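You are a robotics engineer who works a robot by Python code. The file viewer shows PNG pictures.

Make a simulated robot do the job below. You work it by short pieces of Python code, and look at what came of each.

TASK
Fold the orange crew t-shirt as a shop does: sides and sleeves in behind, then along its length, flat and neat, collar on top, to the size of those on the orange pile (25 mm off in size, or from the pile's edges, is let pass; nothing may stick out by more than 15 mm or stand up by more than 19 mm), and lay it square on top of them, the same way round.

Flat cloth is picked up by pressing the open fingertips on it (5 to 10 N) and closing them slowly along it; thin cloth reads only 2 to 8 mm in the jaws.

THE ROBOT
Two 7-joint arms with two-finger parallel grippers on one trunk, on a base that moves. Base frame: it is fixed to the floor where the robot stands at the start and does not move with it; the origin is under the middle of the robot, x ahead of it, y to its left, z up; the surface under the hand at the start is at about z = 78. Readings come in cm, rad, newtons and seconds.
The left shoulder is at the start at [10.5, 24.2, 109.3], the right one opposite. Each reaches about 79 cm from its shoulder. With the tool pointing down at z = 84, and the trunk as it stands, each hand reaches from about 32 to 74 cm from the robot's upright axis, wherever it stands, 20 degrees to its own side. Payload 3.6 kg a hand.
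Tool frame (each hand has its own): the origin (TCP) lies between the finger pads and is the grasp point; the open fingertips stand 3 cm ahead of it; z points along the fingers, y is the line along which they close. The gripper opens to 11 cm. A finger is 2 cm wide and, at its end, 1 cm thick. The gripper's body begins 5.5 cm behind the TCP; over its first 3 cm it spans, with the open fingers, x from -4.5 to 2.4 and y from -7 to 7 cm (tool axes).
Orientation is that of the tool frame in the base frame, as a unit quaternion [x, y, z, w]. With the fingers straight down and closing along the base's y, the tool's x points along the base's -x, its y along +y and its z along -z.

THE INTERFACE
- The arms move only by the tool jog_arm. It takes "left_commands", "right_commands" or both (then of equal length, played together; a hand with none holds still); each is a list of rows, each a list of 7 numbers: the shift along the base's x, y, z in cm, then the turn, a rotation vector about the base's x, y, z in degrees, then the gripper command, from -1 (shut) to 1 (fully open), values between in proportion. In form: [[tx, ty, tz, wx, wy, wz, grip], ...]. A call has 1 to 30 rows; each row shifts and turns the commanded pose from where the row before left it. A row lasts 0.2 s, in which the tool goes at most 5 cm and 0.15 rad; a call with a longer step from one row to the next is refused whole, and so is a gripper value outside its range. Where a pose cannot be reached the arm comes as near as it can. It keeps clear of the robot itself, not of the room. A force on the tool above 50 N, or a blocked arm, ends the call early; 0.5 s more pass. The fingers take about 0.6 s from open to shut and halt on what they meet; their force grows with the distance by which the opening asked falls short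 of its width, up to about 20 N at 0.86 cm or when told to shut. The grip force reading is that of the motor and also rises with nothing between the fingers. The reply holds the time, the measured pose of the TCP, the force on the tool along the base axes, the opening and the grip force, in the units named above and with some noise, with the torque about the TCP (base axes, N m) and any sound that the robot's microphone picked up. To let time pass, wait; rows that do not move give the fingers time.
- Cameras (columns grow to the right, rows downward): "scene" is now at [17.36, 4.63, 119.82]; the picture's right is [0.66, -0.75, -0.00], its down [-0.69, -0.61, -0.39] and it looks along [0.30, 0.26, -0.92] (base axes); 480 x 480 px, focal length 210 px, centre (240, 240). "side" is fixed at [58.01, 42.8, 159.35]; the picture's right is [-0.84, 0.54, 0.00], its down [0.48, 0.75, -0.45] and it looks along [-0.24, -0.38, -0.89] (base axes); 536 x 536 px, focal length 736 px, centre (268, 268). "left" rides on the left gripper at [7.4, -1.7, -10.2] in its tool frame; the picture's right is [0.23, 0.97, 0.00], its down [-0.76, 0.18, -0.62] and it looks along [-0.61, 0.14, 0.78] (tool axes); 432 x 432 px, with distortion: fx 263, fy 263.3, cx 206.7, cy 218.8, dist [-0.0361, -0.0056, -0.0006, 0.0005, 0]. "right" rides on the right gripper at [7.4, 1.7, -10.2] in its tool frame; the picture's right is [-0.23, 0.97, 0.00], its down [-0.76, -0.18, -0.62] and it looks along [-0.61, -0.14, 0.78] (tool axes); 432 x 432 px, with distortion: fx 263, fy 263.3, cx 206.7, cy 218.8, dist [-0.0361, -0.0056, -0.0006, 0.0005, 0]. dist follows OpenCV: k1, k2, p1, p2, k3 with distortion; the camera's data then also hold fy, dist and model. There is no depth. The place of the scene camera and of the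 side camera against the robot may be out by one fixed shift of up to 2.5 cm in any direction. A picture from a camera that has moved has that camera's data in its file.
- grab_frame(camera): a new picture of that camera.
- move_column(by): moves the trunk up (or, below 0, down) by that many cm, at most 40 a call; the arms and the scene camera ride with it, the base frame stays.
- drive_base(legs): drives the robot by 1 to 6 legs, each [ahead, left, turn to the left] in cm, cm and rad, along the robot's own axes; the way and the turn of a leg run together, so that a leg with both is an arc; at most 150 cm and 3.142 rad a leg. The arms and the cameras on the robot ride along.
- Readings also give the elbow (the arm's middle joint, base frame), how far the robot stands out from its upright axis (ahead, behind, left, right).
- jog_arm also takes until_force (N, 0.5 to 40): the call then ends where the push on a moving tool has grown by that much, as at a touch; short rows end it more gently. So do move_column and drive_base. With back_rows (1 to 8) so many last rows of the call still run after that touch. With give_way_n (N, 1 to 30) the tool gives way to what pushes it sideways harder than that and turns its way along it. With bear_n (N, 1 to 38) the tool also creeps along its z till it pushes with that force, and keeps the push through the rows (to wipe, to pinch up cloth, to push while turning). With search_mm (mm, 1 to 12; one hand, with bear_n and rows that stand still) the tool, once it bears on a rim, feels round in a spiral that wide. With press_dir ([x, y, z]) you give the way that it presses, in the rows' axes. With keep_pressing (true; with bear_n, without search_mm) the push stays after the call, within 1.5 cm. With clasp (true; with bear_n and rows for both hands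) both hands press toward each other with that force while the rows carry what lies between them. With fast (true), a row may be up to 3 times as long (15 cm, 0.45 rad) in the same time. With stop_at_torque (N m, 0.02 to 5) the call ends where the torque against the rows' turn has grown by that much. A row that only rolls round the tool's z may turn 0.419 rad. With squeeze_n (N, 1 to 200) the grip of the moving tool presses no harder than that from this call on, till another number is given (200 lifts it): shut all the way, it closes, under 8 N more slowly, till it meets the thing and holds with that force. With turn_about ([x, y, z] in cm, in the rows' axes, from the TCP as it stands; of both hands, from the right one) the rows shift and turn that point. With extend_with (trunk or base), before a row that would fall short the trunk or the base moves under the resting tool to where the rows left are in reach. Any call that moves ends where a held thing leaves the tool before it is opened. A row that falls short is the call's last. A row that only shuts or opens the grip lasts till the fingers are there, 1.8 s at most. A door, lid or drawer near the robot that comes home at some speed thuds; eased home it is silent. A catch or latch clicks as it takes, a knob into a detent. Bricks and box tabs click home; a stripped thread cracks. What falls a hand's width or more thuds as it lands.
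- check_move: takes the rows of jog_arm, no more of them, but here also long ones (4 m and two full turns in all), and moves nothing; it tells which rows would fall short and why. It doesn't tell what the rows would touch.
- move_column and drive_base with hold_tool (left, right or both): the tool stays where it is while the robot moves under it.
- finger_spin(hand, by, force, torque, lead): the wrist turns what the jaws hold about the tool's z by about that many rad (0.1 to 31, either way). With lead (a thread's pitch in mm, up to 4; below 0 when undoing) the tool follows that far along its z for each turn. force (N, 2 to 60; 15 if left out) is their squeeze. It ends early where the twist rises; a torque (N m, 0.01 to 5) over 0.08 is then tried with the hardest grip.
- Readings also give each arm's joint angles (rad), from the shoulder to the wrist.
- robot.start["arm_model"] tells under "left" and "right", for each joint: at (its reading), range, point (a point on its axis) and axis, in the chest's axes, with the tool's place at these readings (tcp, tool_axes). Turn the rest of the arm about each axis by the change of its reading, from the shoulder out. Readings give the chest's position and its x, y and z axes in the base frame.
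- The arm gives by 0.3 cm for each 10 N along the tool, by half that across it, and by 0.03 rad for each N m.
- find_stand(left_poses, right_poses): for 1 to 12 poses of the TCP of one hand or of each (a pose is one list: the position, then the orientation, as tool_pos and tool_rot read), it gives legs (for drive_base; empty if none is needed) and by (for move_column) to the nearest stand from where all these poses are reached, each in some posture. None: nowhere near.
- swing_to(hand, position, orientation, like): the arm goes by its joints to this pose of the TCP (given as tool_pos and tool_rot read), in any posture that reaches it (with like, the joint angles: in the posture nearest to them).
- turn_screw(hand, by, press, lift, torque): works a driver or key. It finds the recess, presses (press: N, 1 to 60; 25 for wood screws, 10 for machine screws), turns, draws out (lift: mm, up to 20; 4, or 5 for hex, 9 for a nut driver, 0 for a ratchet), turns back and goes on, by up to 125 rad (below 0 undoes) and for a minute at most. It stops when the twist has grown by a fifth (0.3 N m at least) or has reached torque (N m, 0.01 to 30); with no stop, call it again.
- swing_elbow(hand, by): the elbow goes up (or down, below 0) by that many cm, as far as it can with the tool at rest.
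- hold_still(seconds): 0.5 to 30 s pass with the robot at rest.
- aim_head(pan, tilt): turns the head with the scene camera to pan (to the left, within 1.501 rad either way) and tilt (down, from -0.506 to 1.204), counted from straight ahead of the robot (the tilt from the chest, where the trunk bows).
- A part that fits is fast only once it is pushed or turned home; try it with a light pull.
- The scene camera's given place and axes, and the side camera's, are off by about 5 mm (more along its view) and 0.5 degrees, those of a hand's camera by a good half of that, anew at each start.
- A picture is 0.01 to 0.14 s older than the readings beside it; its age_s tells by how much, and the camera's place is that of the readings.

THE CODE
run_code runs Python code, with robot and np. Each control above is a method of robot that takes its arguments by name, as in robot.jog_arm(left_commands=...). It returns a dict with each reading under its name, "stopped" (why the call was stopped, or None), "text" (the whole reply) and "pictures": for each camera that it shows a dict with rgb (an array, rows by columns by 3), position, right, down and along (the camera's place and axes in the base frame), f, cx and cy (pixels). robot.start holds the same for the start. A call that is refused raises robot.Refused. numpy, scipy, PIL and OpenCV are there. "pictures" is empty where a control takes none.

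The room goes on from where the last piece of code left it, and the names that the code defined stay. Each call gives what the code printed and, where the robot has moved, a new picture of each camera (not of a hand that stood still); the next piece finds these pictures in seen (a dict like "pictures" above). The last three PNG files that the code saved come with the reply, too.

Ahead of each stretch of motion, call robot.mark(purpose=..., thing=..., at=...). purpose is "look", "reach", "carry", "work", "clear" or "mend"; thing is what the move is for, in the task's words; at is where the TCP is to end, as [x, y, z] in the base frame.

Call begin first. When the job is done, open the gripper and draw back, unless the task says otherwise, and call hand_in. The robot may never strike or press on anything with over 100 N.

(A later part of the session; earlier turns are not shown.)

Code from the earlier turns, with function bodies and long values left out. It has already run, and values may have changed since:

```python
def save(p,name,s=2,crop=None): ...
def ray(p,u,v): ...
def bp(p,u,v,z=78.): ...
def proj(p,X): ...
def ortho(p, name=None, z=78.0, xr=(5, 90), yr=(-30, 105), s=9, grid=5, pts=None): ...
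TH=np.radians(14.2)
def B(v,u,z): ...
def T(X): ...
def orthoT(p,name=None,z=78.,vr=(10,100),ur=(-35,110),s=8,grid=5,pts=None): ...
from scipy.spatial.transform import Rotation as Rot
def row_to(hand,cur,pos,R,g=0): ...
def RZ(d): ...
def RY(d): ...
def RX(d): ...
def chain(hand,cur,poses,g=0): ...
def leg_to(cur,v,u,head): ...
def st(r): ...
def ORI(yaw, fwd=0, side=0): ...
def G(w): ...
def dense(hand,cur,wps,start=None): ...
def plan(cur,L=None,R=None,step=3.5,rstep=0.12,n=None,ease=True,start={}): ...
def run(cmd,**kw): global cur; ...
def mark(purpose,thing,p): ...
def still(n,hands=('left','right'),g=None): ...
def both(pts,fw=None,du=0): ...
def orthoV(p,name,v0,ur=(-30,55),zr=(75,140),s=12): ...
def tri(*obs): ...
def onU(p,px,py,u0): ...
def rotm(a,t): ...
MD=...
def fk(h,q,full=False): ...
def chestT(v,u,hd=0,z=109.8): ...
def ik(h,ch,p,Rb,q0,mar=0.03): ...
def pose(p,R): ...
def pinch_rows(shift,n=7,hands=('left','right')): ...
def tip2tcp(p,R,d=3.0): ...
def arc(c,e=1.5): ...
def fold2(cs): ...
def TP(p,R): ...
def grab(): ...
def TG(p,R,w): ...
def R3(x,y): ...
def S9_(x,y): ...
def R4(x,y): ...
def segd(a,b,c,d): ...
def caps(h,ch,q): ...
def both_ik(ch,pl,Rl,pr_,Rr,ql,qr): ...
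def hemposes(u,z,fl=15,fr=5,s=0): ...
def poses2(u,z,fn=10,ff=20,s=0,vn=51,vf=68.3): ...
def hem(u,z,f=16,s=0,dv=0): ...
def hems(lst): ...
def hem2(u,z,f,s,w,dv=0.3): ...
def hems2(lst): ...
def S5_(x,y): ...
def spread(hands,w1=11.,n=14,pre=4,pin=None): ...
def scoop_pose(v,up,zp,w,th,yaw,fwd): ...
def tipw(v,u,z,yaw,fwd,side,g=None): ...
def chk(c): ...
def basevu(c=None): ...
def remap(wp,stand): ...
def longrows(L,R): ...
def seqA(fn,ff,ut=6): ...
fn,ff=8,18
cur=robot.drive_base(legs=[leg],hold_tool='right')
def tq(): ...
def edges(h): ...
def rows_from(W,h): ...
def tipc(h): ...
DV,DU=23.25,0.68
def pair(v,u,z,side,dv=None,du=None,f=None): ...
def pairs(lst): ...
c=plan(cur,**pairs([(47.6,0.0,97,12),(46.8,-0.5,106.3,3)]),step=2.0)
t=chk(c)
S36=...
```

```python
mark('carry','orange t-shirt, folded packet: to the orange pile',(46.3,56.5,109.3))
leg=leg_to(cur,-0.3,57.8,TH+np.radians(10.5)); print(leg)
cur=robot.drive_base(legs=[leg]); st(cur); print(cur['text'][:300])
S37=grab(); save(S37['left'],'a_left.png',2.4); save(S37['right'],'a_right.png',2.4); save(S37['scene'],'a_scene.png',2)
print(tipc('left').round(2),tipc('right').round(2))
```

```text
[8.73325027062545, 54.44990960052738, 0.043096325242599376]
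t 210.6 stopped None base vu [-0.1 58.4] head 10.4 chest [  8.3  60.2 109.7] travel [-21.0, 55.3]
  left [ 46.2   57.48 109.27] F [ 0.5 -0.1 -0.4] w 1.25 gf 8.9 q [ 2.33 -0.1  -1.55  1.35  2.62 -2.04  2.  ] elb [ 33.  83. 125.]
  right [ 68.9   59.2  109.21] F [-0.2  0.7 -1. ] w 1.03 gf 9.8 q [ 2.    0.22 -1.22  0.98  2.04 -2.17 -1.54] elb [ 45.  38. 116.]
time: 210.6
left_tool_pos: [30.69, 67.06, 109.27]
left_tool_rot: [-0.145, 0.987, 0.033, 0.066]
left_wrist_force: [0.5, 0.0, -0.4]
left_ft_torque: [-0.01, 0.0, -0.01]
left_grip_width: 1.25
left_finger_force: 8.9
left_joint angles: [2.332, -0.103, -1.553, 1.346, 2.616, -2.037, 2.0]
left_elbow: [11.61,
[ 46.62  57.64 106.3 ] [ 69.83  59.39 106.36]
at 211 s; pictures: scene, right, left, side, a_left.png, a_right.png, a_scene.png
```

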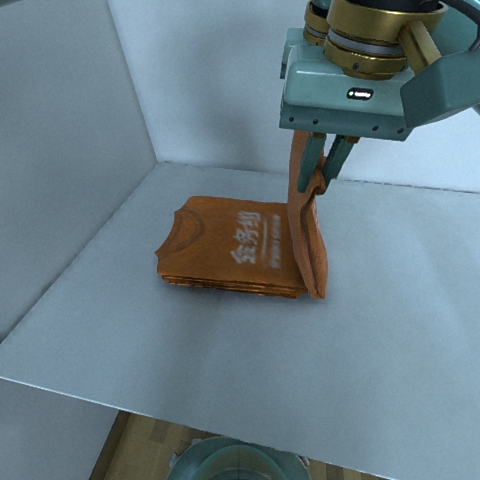

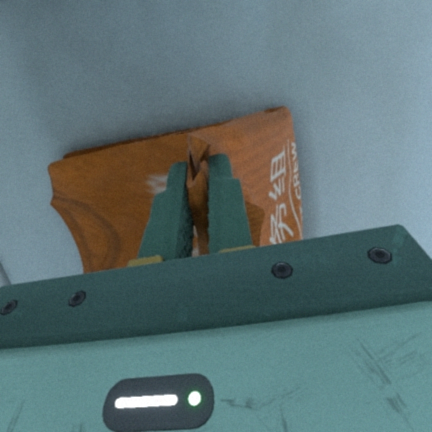

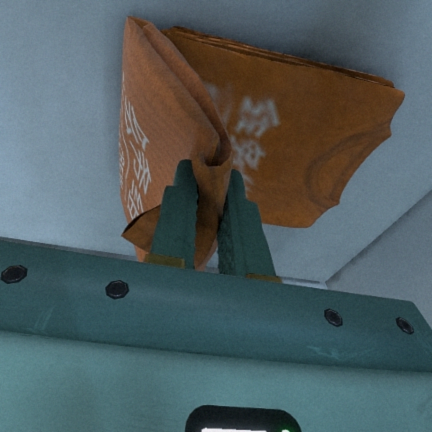

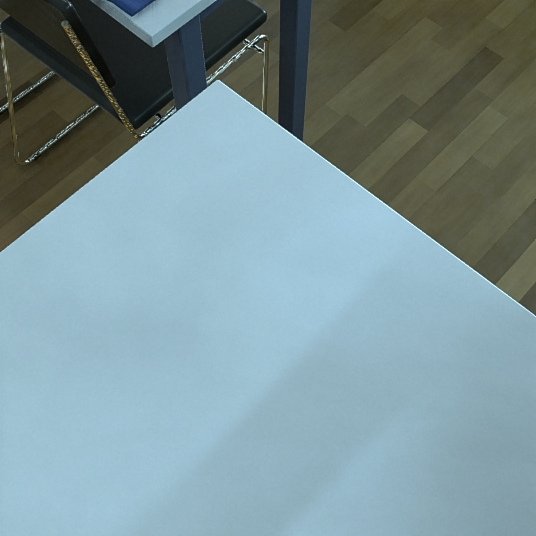

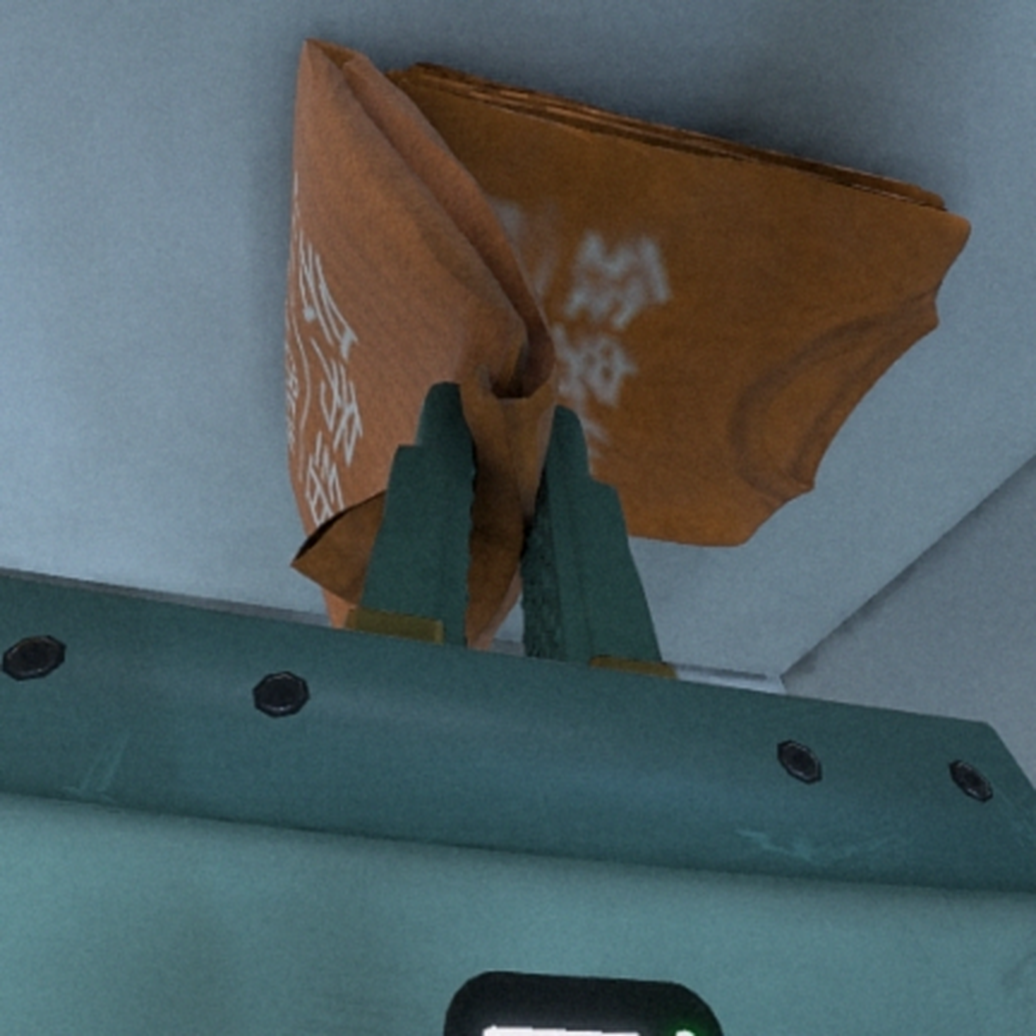

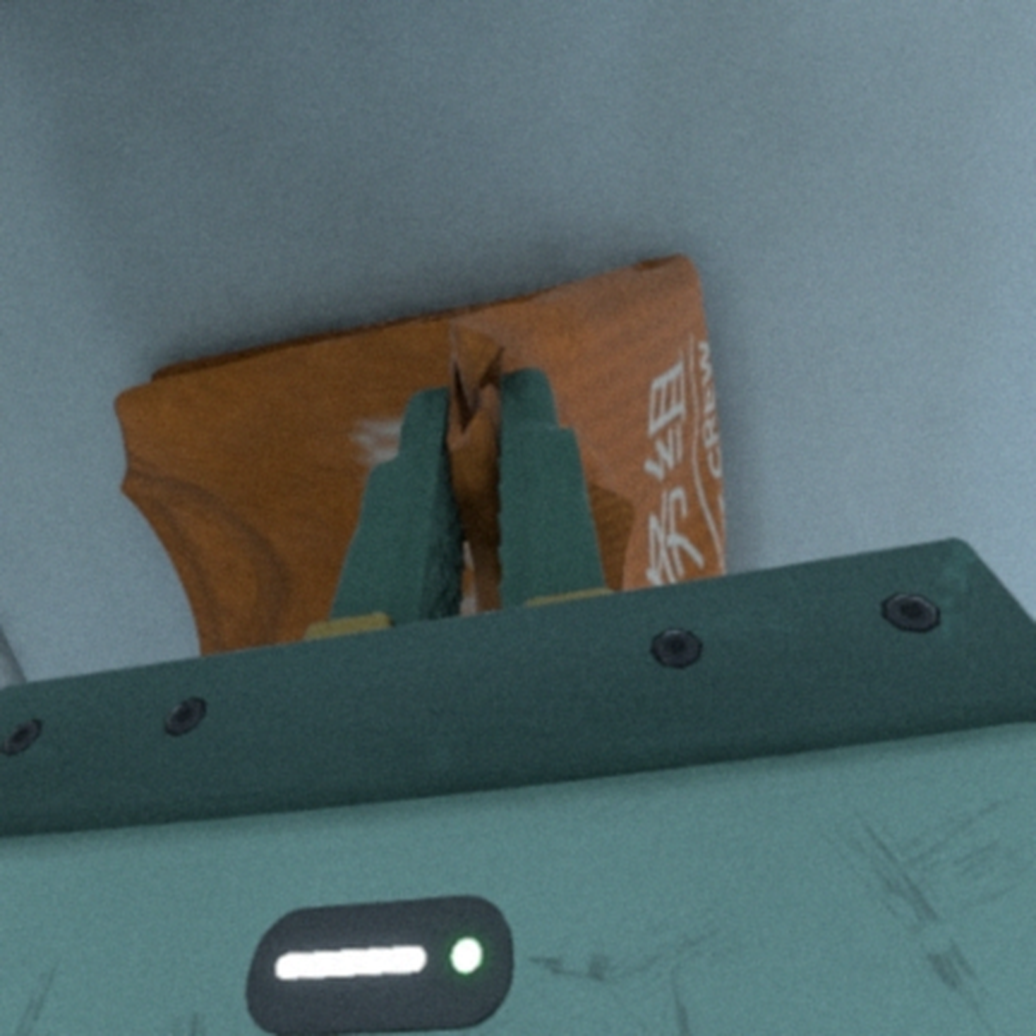

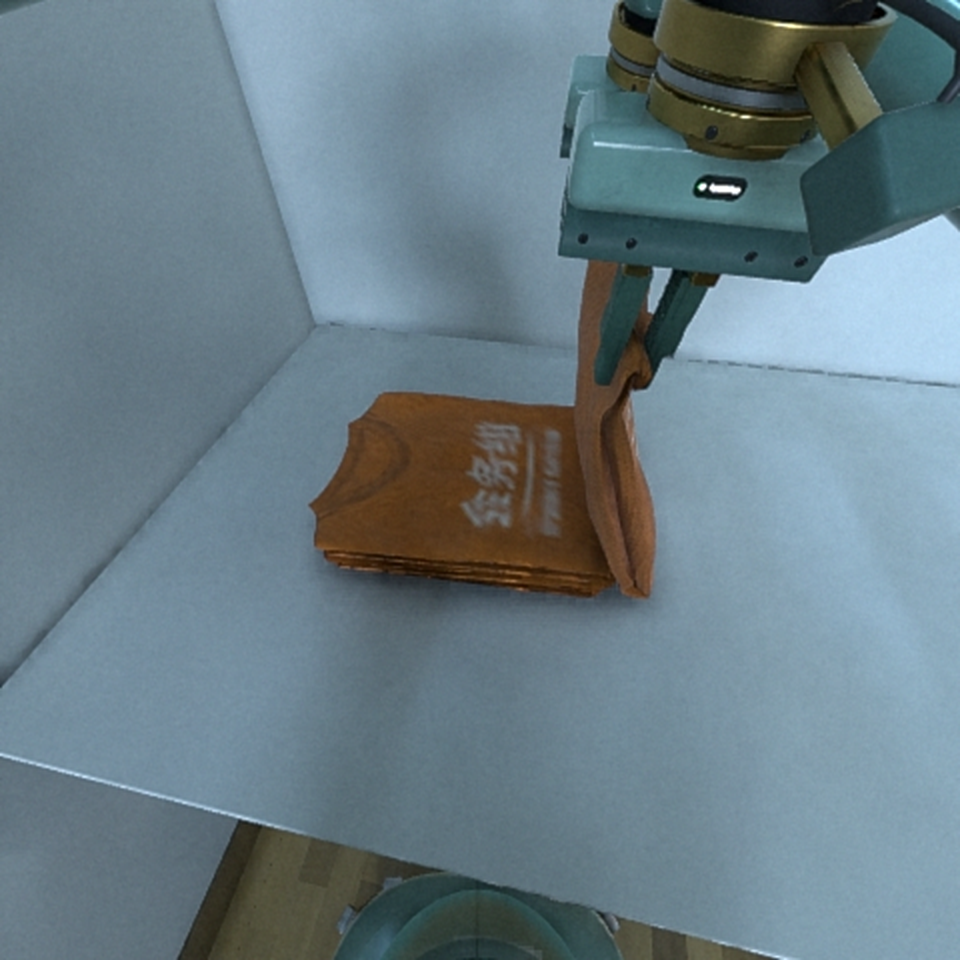

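```python
Lp,Rp,Sp=S37['left'],S37['right'],S37['scene']
print('far tip L-R',tri((Lp,812/2.4,488/2.4),(Rp,121/2.4,487/2.4)))
print('far tip S-R',tri((Sp,349/2,426/2),(Rp,121/2.4,487/2.4)))
print('near tip S-L',tri((Sp,309/2,504/2),(Lp,938/2.4,324/2.4)))
print('near sh S-L',tri((Sp,315/2,545/2),(Lp,970/2.4,222/2.4)))
orthoT(Lp,'a_l.png',82.8,(38,78),(45,95),20,2)
orthoT(Rp,'a_r.png',82.8,(50,80),(45,95),20,2)
orthoT(Sp,'a_s.png',82.8,(38,78),(45,95),20,2)
```

```text
far tip L-R (array([64.64, 90.33, 81.81]), array([0.62, 0.62]))
far tip S-R (array([64.35, 90.9 , 81.01]), array([0.72, 0.72]))
near tip S-L (array([49.99, 90.17, 79.86]), array([0.07, 0.07]))
near sh S-L (array([43.56, 85.86, 81.26]), array([0., 0.]))
at 211 s; pictures: a_l.png, a_r.png, a_s.png
```

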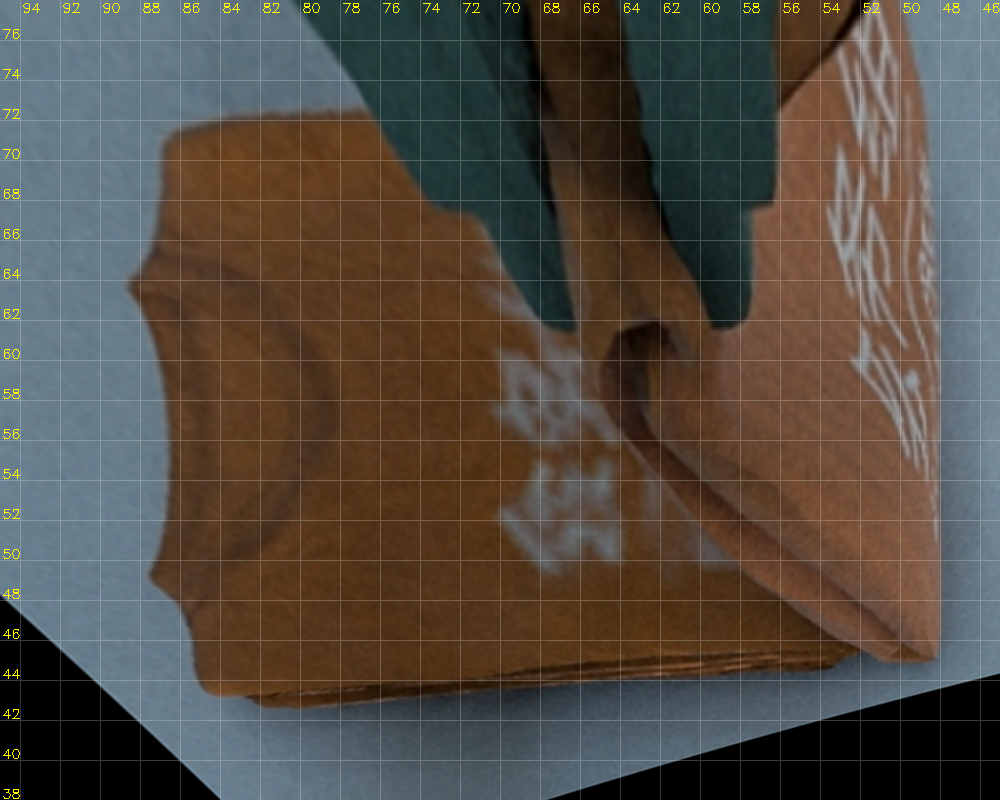

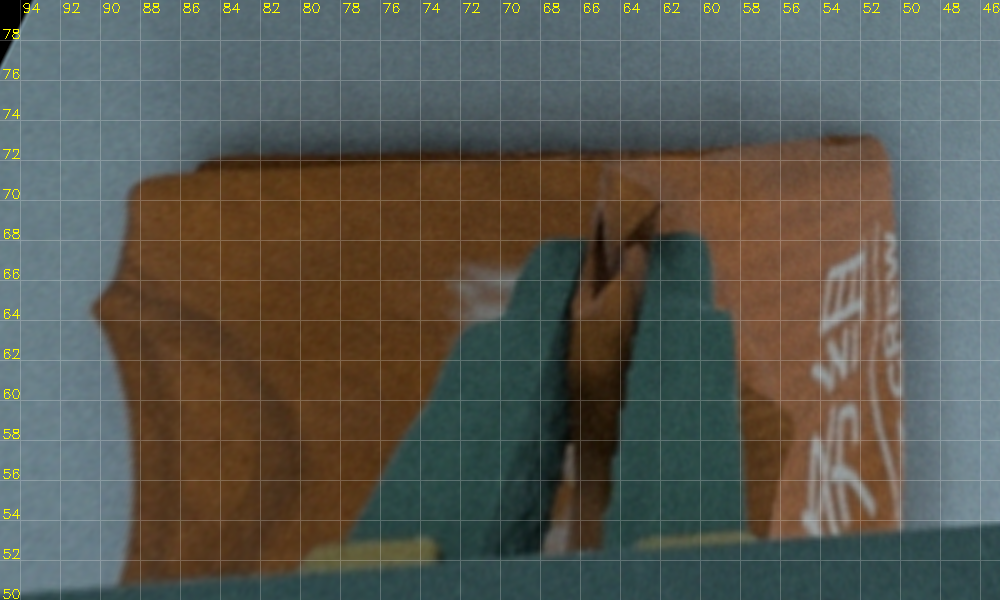

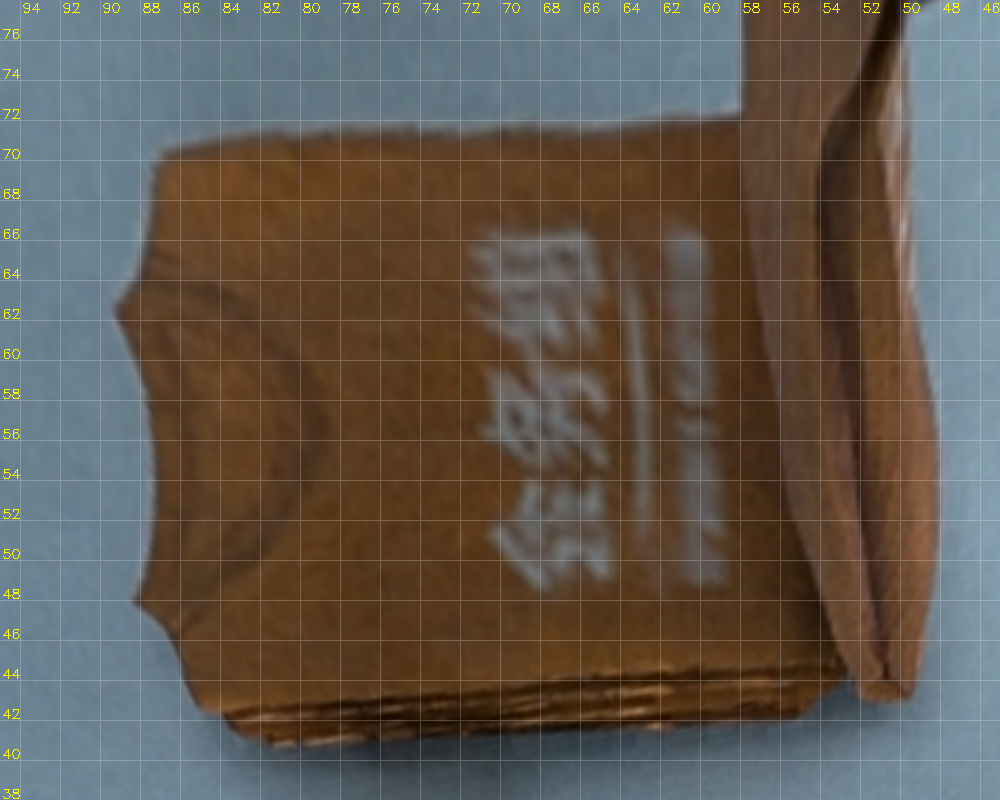

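```python
DU=1.9
c=plan(cur,**pairs([(46.5,62.8,103.4,-3),(46.3,67.3,99.0,-8)]),step=1.6); t=chk(c); print(t)
seqF=[pair(46.3,67.3,99.0,-8),pair(46.0,74,92.5,-14),pair(45.7,80.5,84.5,-18),pair(45.7,86,84.5,0)]
if t.startswith('every'):
    mark('carry','orange t-shirt, folded packet: onto the orange pile',(45.9,67.7,102))
    run(c)
    for stand in ((-1,56,40),(-1,56,38),(-1,55,40),(-0.7,57,37)):
        print(stand,chk(longrows([remap(a,stand) for a,b in seqF],[remap(b,stand) for a,b in seqF])))
    S38=grab(); save(S38['left'],'a_left.png',2.4); save(S38['right'],'a_right.png',2.4); save(S38['scene'],'a_scene.png',2)
```

```text
every row is in reach
t 215.2 stopped None base vu [-0.1 58.4] head 10.4 chest [  8.3  60.1 109.8] travel [-21.0, 55.3]
  left [ 45.87  67.71 101.92] F [ 0.4 -0.2 -0.4] w 1.18 gf 9.0 q [ 2.06  0.34 -1.49  1.82  2.31 -1.82  1.89] elb [ 33.  97. 117.]
  right [ 68.41  69.4  101.93] F [-0.5  0.2 -0.4] w 1.03 gf 9.2 q [ 2.04 -0.37 -1.92  0.16  2.33 -1.88 -1.87] elb [ 39.  55. 115.]
(-1, 56, 40) every row is in reach
(-1, 56, 38) right hand would fall short: row 3, 4 (row 3: the arm is stretched; short by 0.9 cm and 0.0 rad; another posture of the arm reaches the last pose; with extend_with the robot looks for a place from which the rows are in reach)
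(-1, 55, 40) right hand would fall short: row 3 (row 3: the arm is stretched; short by 0.5 cm and 0.0 rad; another posture of the arm reaches the last pose; with extend_with the robot looks for a place from which the rows are in reach)
(-0.7, 57, 37) every row is in reach
at 215 s; pictures: scene, right, left, side, a_left.png, a_right.png, a_scene.png
```

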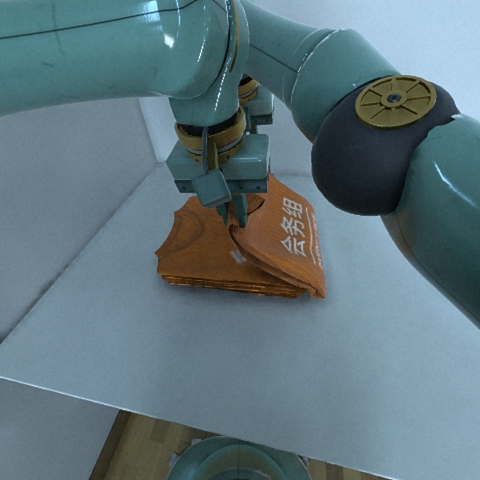

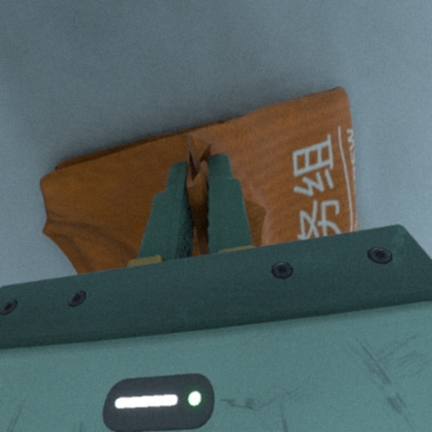

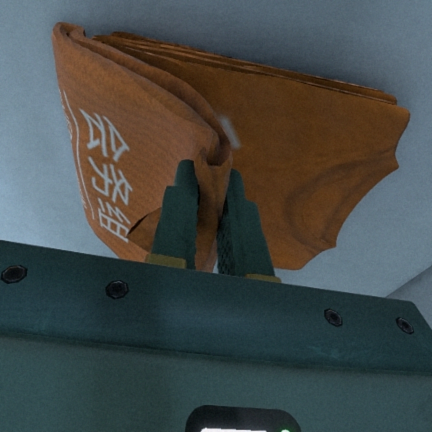

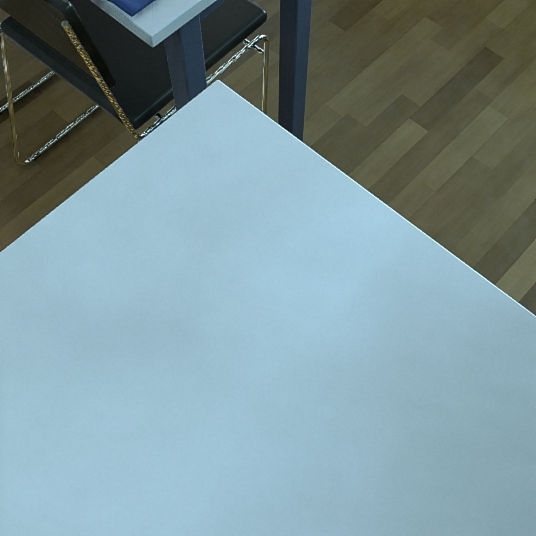

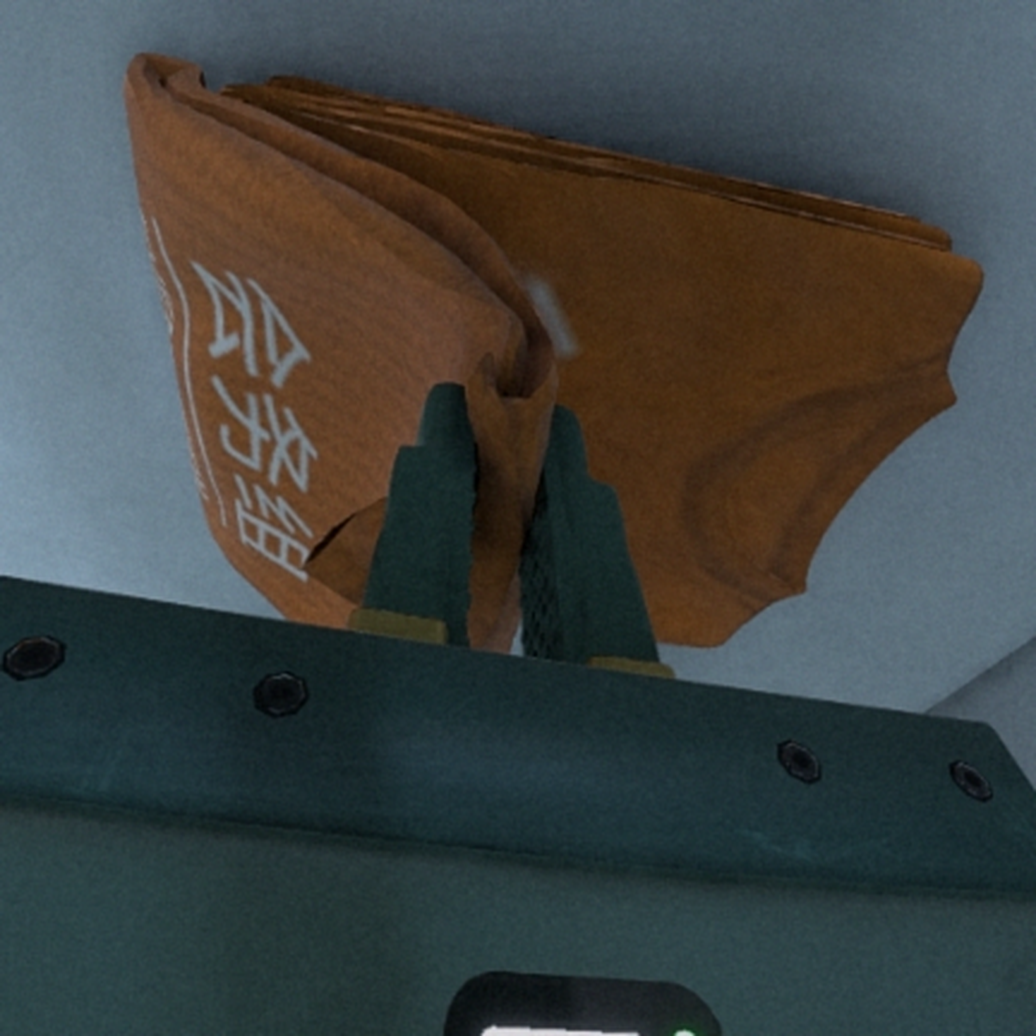

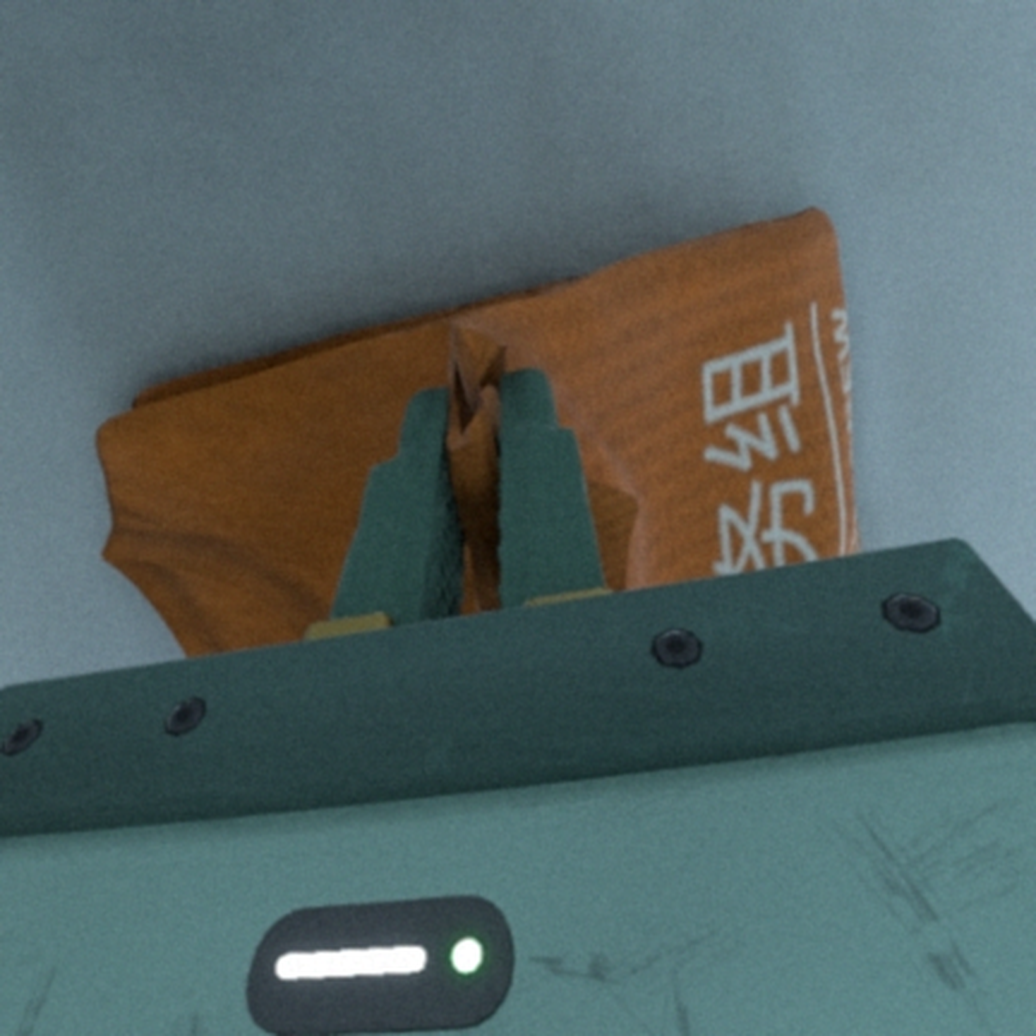

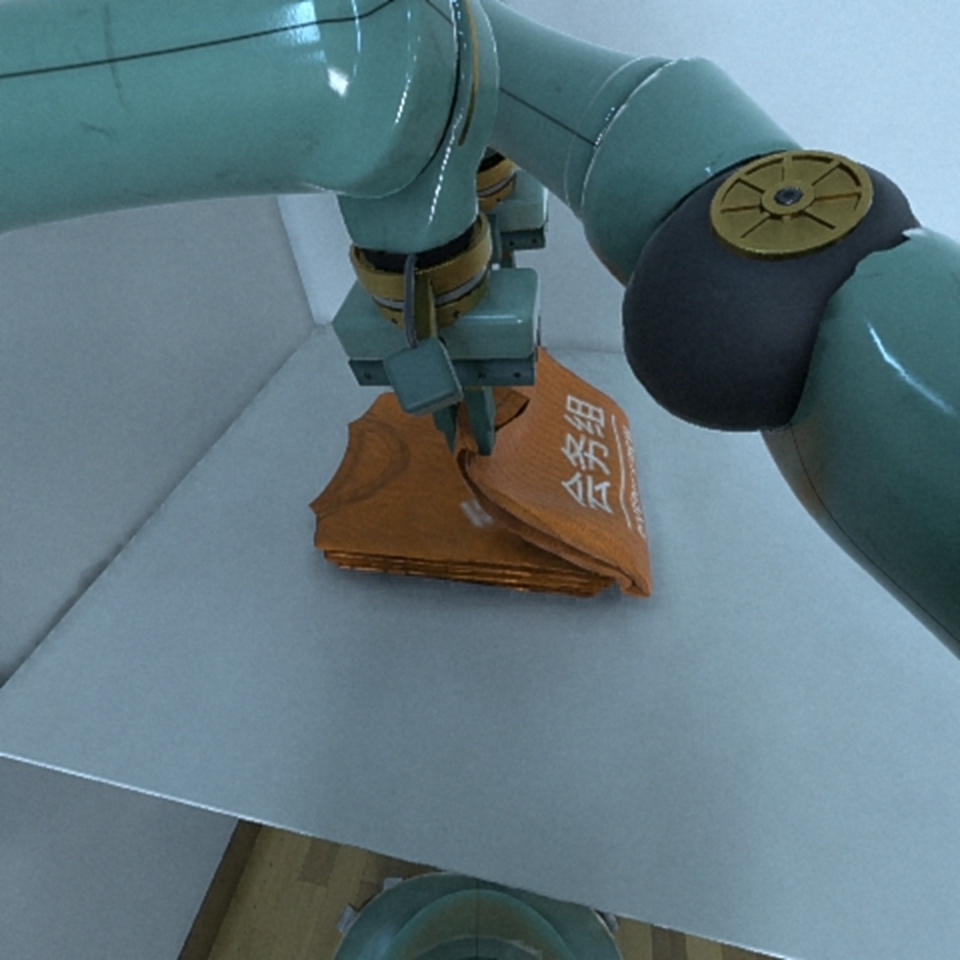

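```python
mark('carry','orange t-shirt, folded packet: onto the orange pile',(45.9,67.7,102))
leg=leg_to(cur,-0.9,56.4,TH+np.radians(39.5)); print(leg)
cur=robot.drive_base(legs=[leg],hold_tool='both'); st(cur); print(cur['text'][-400:])
print(tipc('left').round(2),tipc('right').round(2))
print(chk(longrows([a for a,b in seqF[1:]],[b for a,b in seqF[1:]])))
```

```text
[-1.5909131973602058, -1.4601827944592893, 0.5072418083209549]
t 215.8 stopped None base vu [-0.1 58.4] head 10.4 chest [  8.3  60.1 109.8] travel [-21.1, 55.2]
  left [ 45.87  67.7  101.93] F [ 0.3 -0.2 -0.4] w 1.18 gf 8.4 q [ 2.06  0.34 -1.49  1.82  2.31 -1.82  1.89] elb [ 33.  97. 117.]
  right [ 68.42  69.39 101.93] F [-0.4  0.2 -0.5] w 1.03 gf 9.4 q [ 2.04 -0.37 -1.92  0.16  2.33 -1.88 -1.87] elb [ 39.  55. 115.]
_joint angles: [2.037, -0.37, -1.925, 0.159, 2.327, -1.881, -1.871]
right_elbow: [24.4, 63.31, 114.59]
trunk travel left (down, up): [-21.1, 55.2]
robot x, y, heading: [-14.4, 56.57, 0.43]
stands out: [76.0, 31.0, 37.0, 31.0]
chest position: [-6.7, 60.3, 109.75]
chest axes: [[0.8812, 0.4076, -0.2396], [-0.4198, 0.9076, 0.0], [0.2175, 0.1006, 0.9709]]
head pan, tilt: [-0.002, 0.85]
cut short: leg 1
[46.28 67.29 98.99] [69.36 69.   99.11]
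right hand would fall short: row 1, 2, 3 (row 1: the arm is stretched; short by 9.6 cm and 0.105 rad; no clear posture reaches the last pose from here; it does with the base 0.0 cm ahead and 20.0 to the left and the trunk moved by -15.0; with extend_with the robot looks for a place from which the rows are in reach)
at 216 s; pictures: scene, side
```

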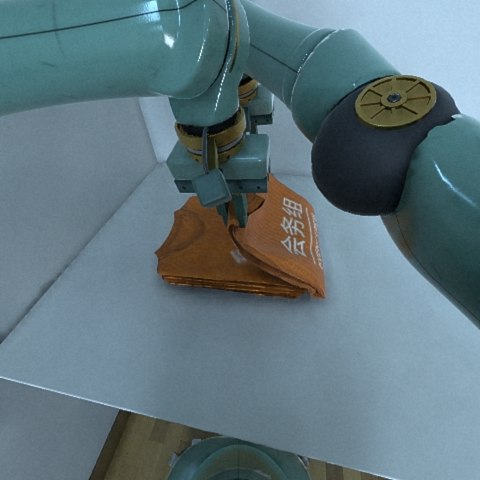

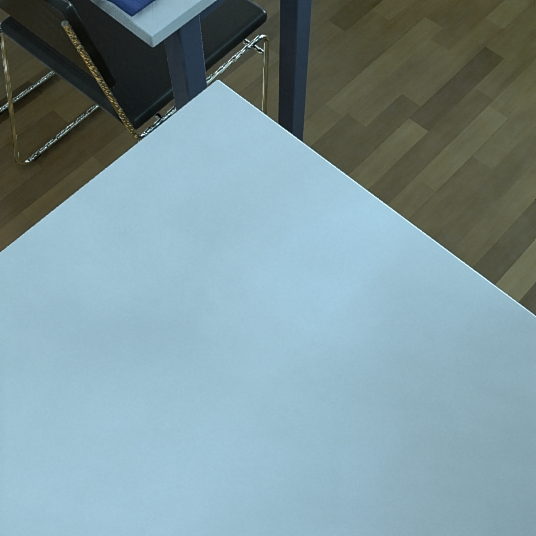

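```python
print(cur['text'][:200]); print({k:v for k,v in cur.items() if k not in('text','pictures') and not k.startswith(('left','right'))})
ql,qr=np.array(cur['left_joint angles']),np.array(cur['right_joint angles'])
ch=chestT(-0.1,58.4,10.4)
for side,f,z in ((-8,18,99),(-2,18,99),(0,20,98),(2,21,97.5),(0,18,97)):
    a,b=pair(46.3,67.3,z,side,None,None,(8,f))
    print(side,f,z,both_ik(ch,a[0],a[1],b[0],b[1],ql,qr)[2])
print(MD['right']['rg'].T.round(2))
```

```text
time: 215.8
left_tool_pos: [27.86, 76.88, 101.93]
left_tool_rot: [-0.128, 0.987, -0.059, 0.077]
left_wrist_force: [0.3, -0.1, -0.4]
left_ft_torque: [0.01, -0.04, 0.01]
left_grip_width: 1.18
left_finge
{'stopped': None, 'time': 215.8, 'trunk travel left (down, up)': [-21.1, 55.2], 'robot x, y, heading': [-14.4, 56.57, 0.43], 'stands out': [76.0, 31.0, 37.0, 31.0], 'chest position': [-6.7, 60.3, 109.75], 'chest axes': [[0.8812, 0.4076, -0.2396], [-0.4198, 0.9076, 0.0], [0.2175, 0.1006, 0.9709]], 'head pan, tilt': [-0.002, 0.85], 'cut short': 'leg 1'}
-8 18 99 errL 0.0 errR 0.6 q4 1.81 0.19 q5 2.30 2.32 q7 1.88 -1.87 gap -1.6 elbL [ 33.  97. 117.] elbR [ 39.  55. 115.]
-2 18 99 errL 0.0 errR 0.3 q4 1.77 0.15 q5 2.35 2.35 q7 1.92 -1.91 gap -1.3 elbL [ 33.  95. 118.] elbR [ 39.  54. 115.]
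0 20 98 errL 0.0 errR 1.2 q4 1.77 0.15 q5 2.34 2.33 q7 1.94 -1.92 gap -1.1 elbL [ 34.  95. 118.] elbR [ 39.  54. 114.]
2 21 97.5 errL 0.0 errR 1.7 q4 1.76 0.15 q5 2.34 2.33 q7 1.95 -1.93 gap -1.4 elbL [ 34.  94. 119.] elbR [ 40.  54. 114.]
0 18 97 errL 0.0 errR 0.8 q4 1.78 0.15 q5 2.31 2.34 q7 1.94 -1.93 gap -0.8 elbL [ 34.  95. 118.] elbR [ 40.  54. 114.]
[[-1.15 -0.4  -2.57  0.03 -2.86 -2.86 -3.  ]
 [ 2.97  2.57  2.57  2.51  2.86  2.86  3.  ]]
at 216 s; pictures: none, as the robot has not moved
```

```python
for q4 in (0.03,0.1,0.16,0.25,0.3,0.35,0.4,0.5,0.6,0.8):
    q=qr.copy(); q[3]=q4; a,R_,pts,axs=fk('right',q,True); print(q4,round(np.linalg.norm(pts[5]-pts[1]),2),end=' | ')
print()
for side,f,z,u in ((-8,18,99,66),(-2,18,99,67.3),(0,20,98,67.3),(2,22,97.5,67.3),(-8,18,99,63)):
    a,b=pair(46.3,u,z,side,None,None,(8,f))
    print(side,f,z,u,chk(longrows([a],[b])))
```

```text
0.03 60.08 | 0.1 60.22 | 0.16 60.27 | 0.25 60.26 | 0.3 60.2 | 0.35 60.1 | 0.4 59.97 | 0.5 59.58 | 0.6 59.05 | 0.8 57.54 | 
-8 18 99 66 every row is in reach
-2 18 99 67.3 every row is in reach
0 20 98 67.3 every row is in reach
2 22 97.5 67.3 every row is in reach
-8 18 99 63 every row is in reach
at 216 s; pictures: scene, side
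```

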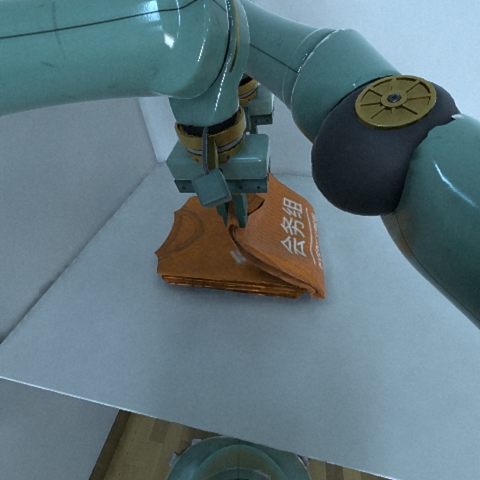

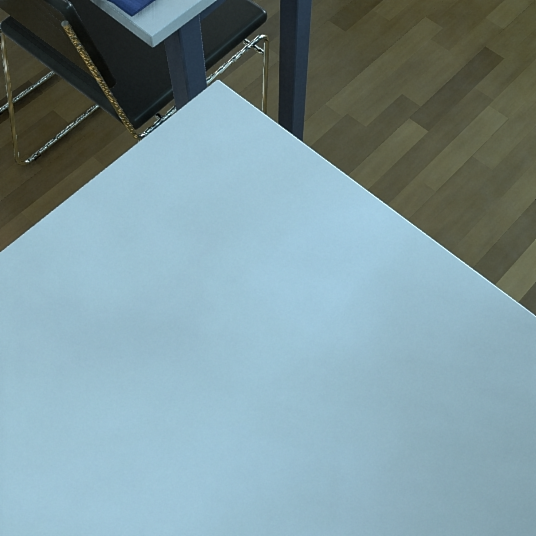

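```python
a,b=pair(46.3,67.3,99,-1,None,None,(8,20))
c=plan(cur,R=[b],n=5); t=chk(c); print(t)
if t.startswith('every'):
    mark('carry','orange t-shirt, folded packet: onto the orange pile',tuple(b[0]))
    run(c)
    if cur['right_joint angles'][3]>0.45:
        leg=leg_to(cur,-0.9,56.4,TH+np.radians(39.5))
        cur=robot.drive_base(legs=[leg],hold_tool='both'); st(cur); print(cur.get('cut short'))
print(tipc('left').round(2),tipc('right').round(2))
print(chk(longrows([a for a,b in seqF[1:]],[b for a,b in seqF[1:]])))
```

```text
every row is in reach
t 217.2 stopped None base vu [-0.1 58.4] head 10.4 chest [  8.3  60.1 109.7] travel [-21.1, 55.2]
  left [ 45.87  67.69 101.93] F [ 0.7 -0.2 -0.5] w 1.18 gf 9.3 q [ 2.06  0.34 -1.49  1.82  2.31 -1.82  1.89] elb [ 33.  97. 117.]
  right [ 68.52  69.2  101.95] F [-0.3 -0.1 -0.4] w 1.03 gf 9.2 q [ 2.13 -0.11 -1.92  0.68  2.27 -1.67 -1.7 ] elb [ 42.  48. 118.]
t 222.0 stopped None base vu [-1.1 56.6] head 39.3 chest [  5.7  62.1 109.6] travel [-21.0, 55.3]
  left [ 45.85  67.69 101.88] F [ 0.3 -0.2 -0.6] w 1.18 gf 8.8 q [ 2.02 -0.36 -1.4   1.11  2.29 -1.88  1.42] elb [ 22.  89. 115.]
  right [ 68.54  69.19 101.96] F [-0.7  0.1 -0.6] w 1.03 gf 9.1 q [ 2.39  0.78 -2.12  1.51  2.15 -1.7  -1.29] elb [ 51.  43. 121.]
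None
[46.26 67.29 98.94] [69.57 69.14 99.14]
every row is in reach
at 222 s; pictures: scene, right, side
```

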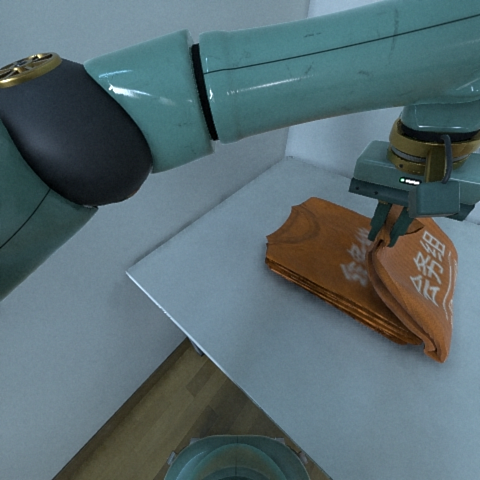

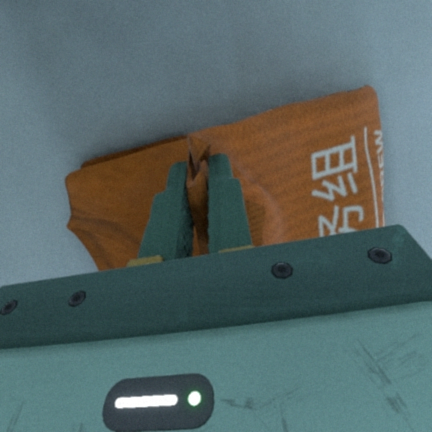

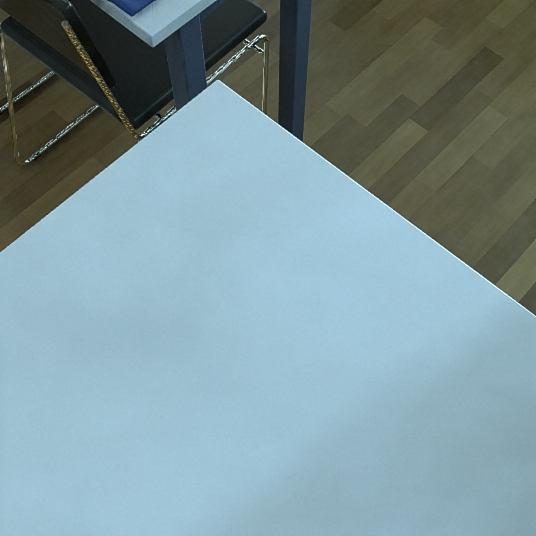

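```python
ff=20
c=plan(cur,**pairs([(46.1,72.8,93.8,-10),(45.8,77.5,87.3,-12)]),step=1.5); t=chk(c); print(t)
if t.startswith('every'):
    mark('carry','orange t-shirt, folded packet: onto the orange pile',(45.4,78.1,90.2))
    run(c)
    S39=grab()
    orthoT(S39['left'],'a_l.png',83.2,(38,78),(45,95),20,2)
    orthoT(S39['right'],'a_r.png',83.2,(50,80),(45,95),20,2)
    save(S39['scene'],'a_s.png',4.5,crop=(250,170,480,380))
```

```text
every row is in reach
t 225.4 stopped None base vu [-1.1 56.6] head 39.3 chest [  5.7  62.1 109.6] travel [-21.0, 55.3]
  left [45.45 78.13 90.24] F [ 0.5 -0.  -0.4] w 1.18 gf 8.8 q [ 1.72 -0.07 -1.46  1.31  2.04 -1.7   1.21] elb [ 19.  98. 106.]
  right [67.99 80.03 90.16] F [-0.6  0.1  0.4] w 1.03 gf 9.0 q [ 2.05  0.33 -2.14  1.03  2.12 -1.66 -1.32] elb [ 50.  58. 115.]
at 225 s; pictures: scene, right, left, side, a_l.png, a_r.png, a_s.png
```

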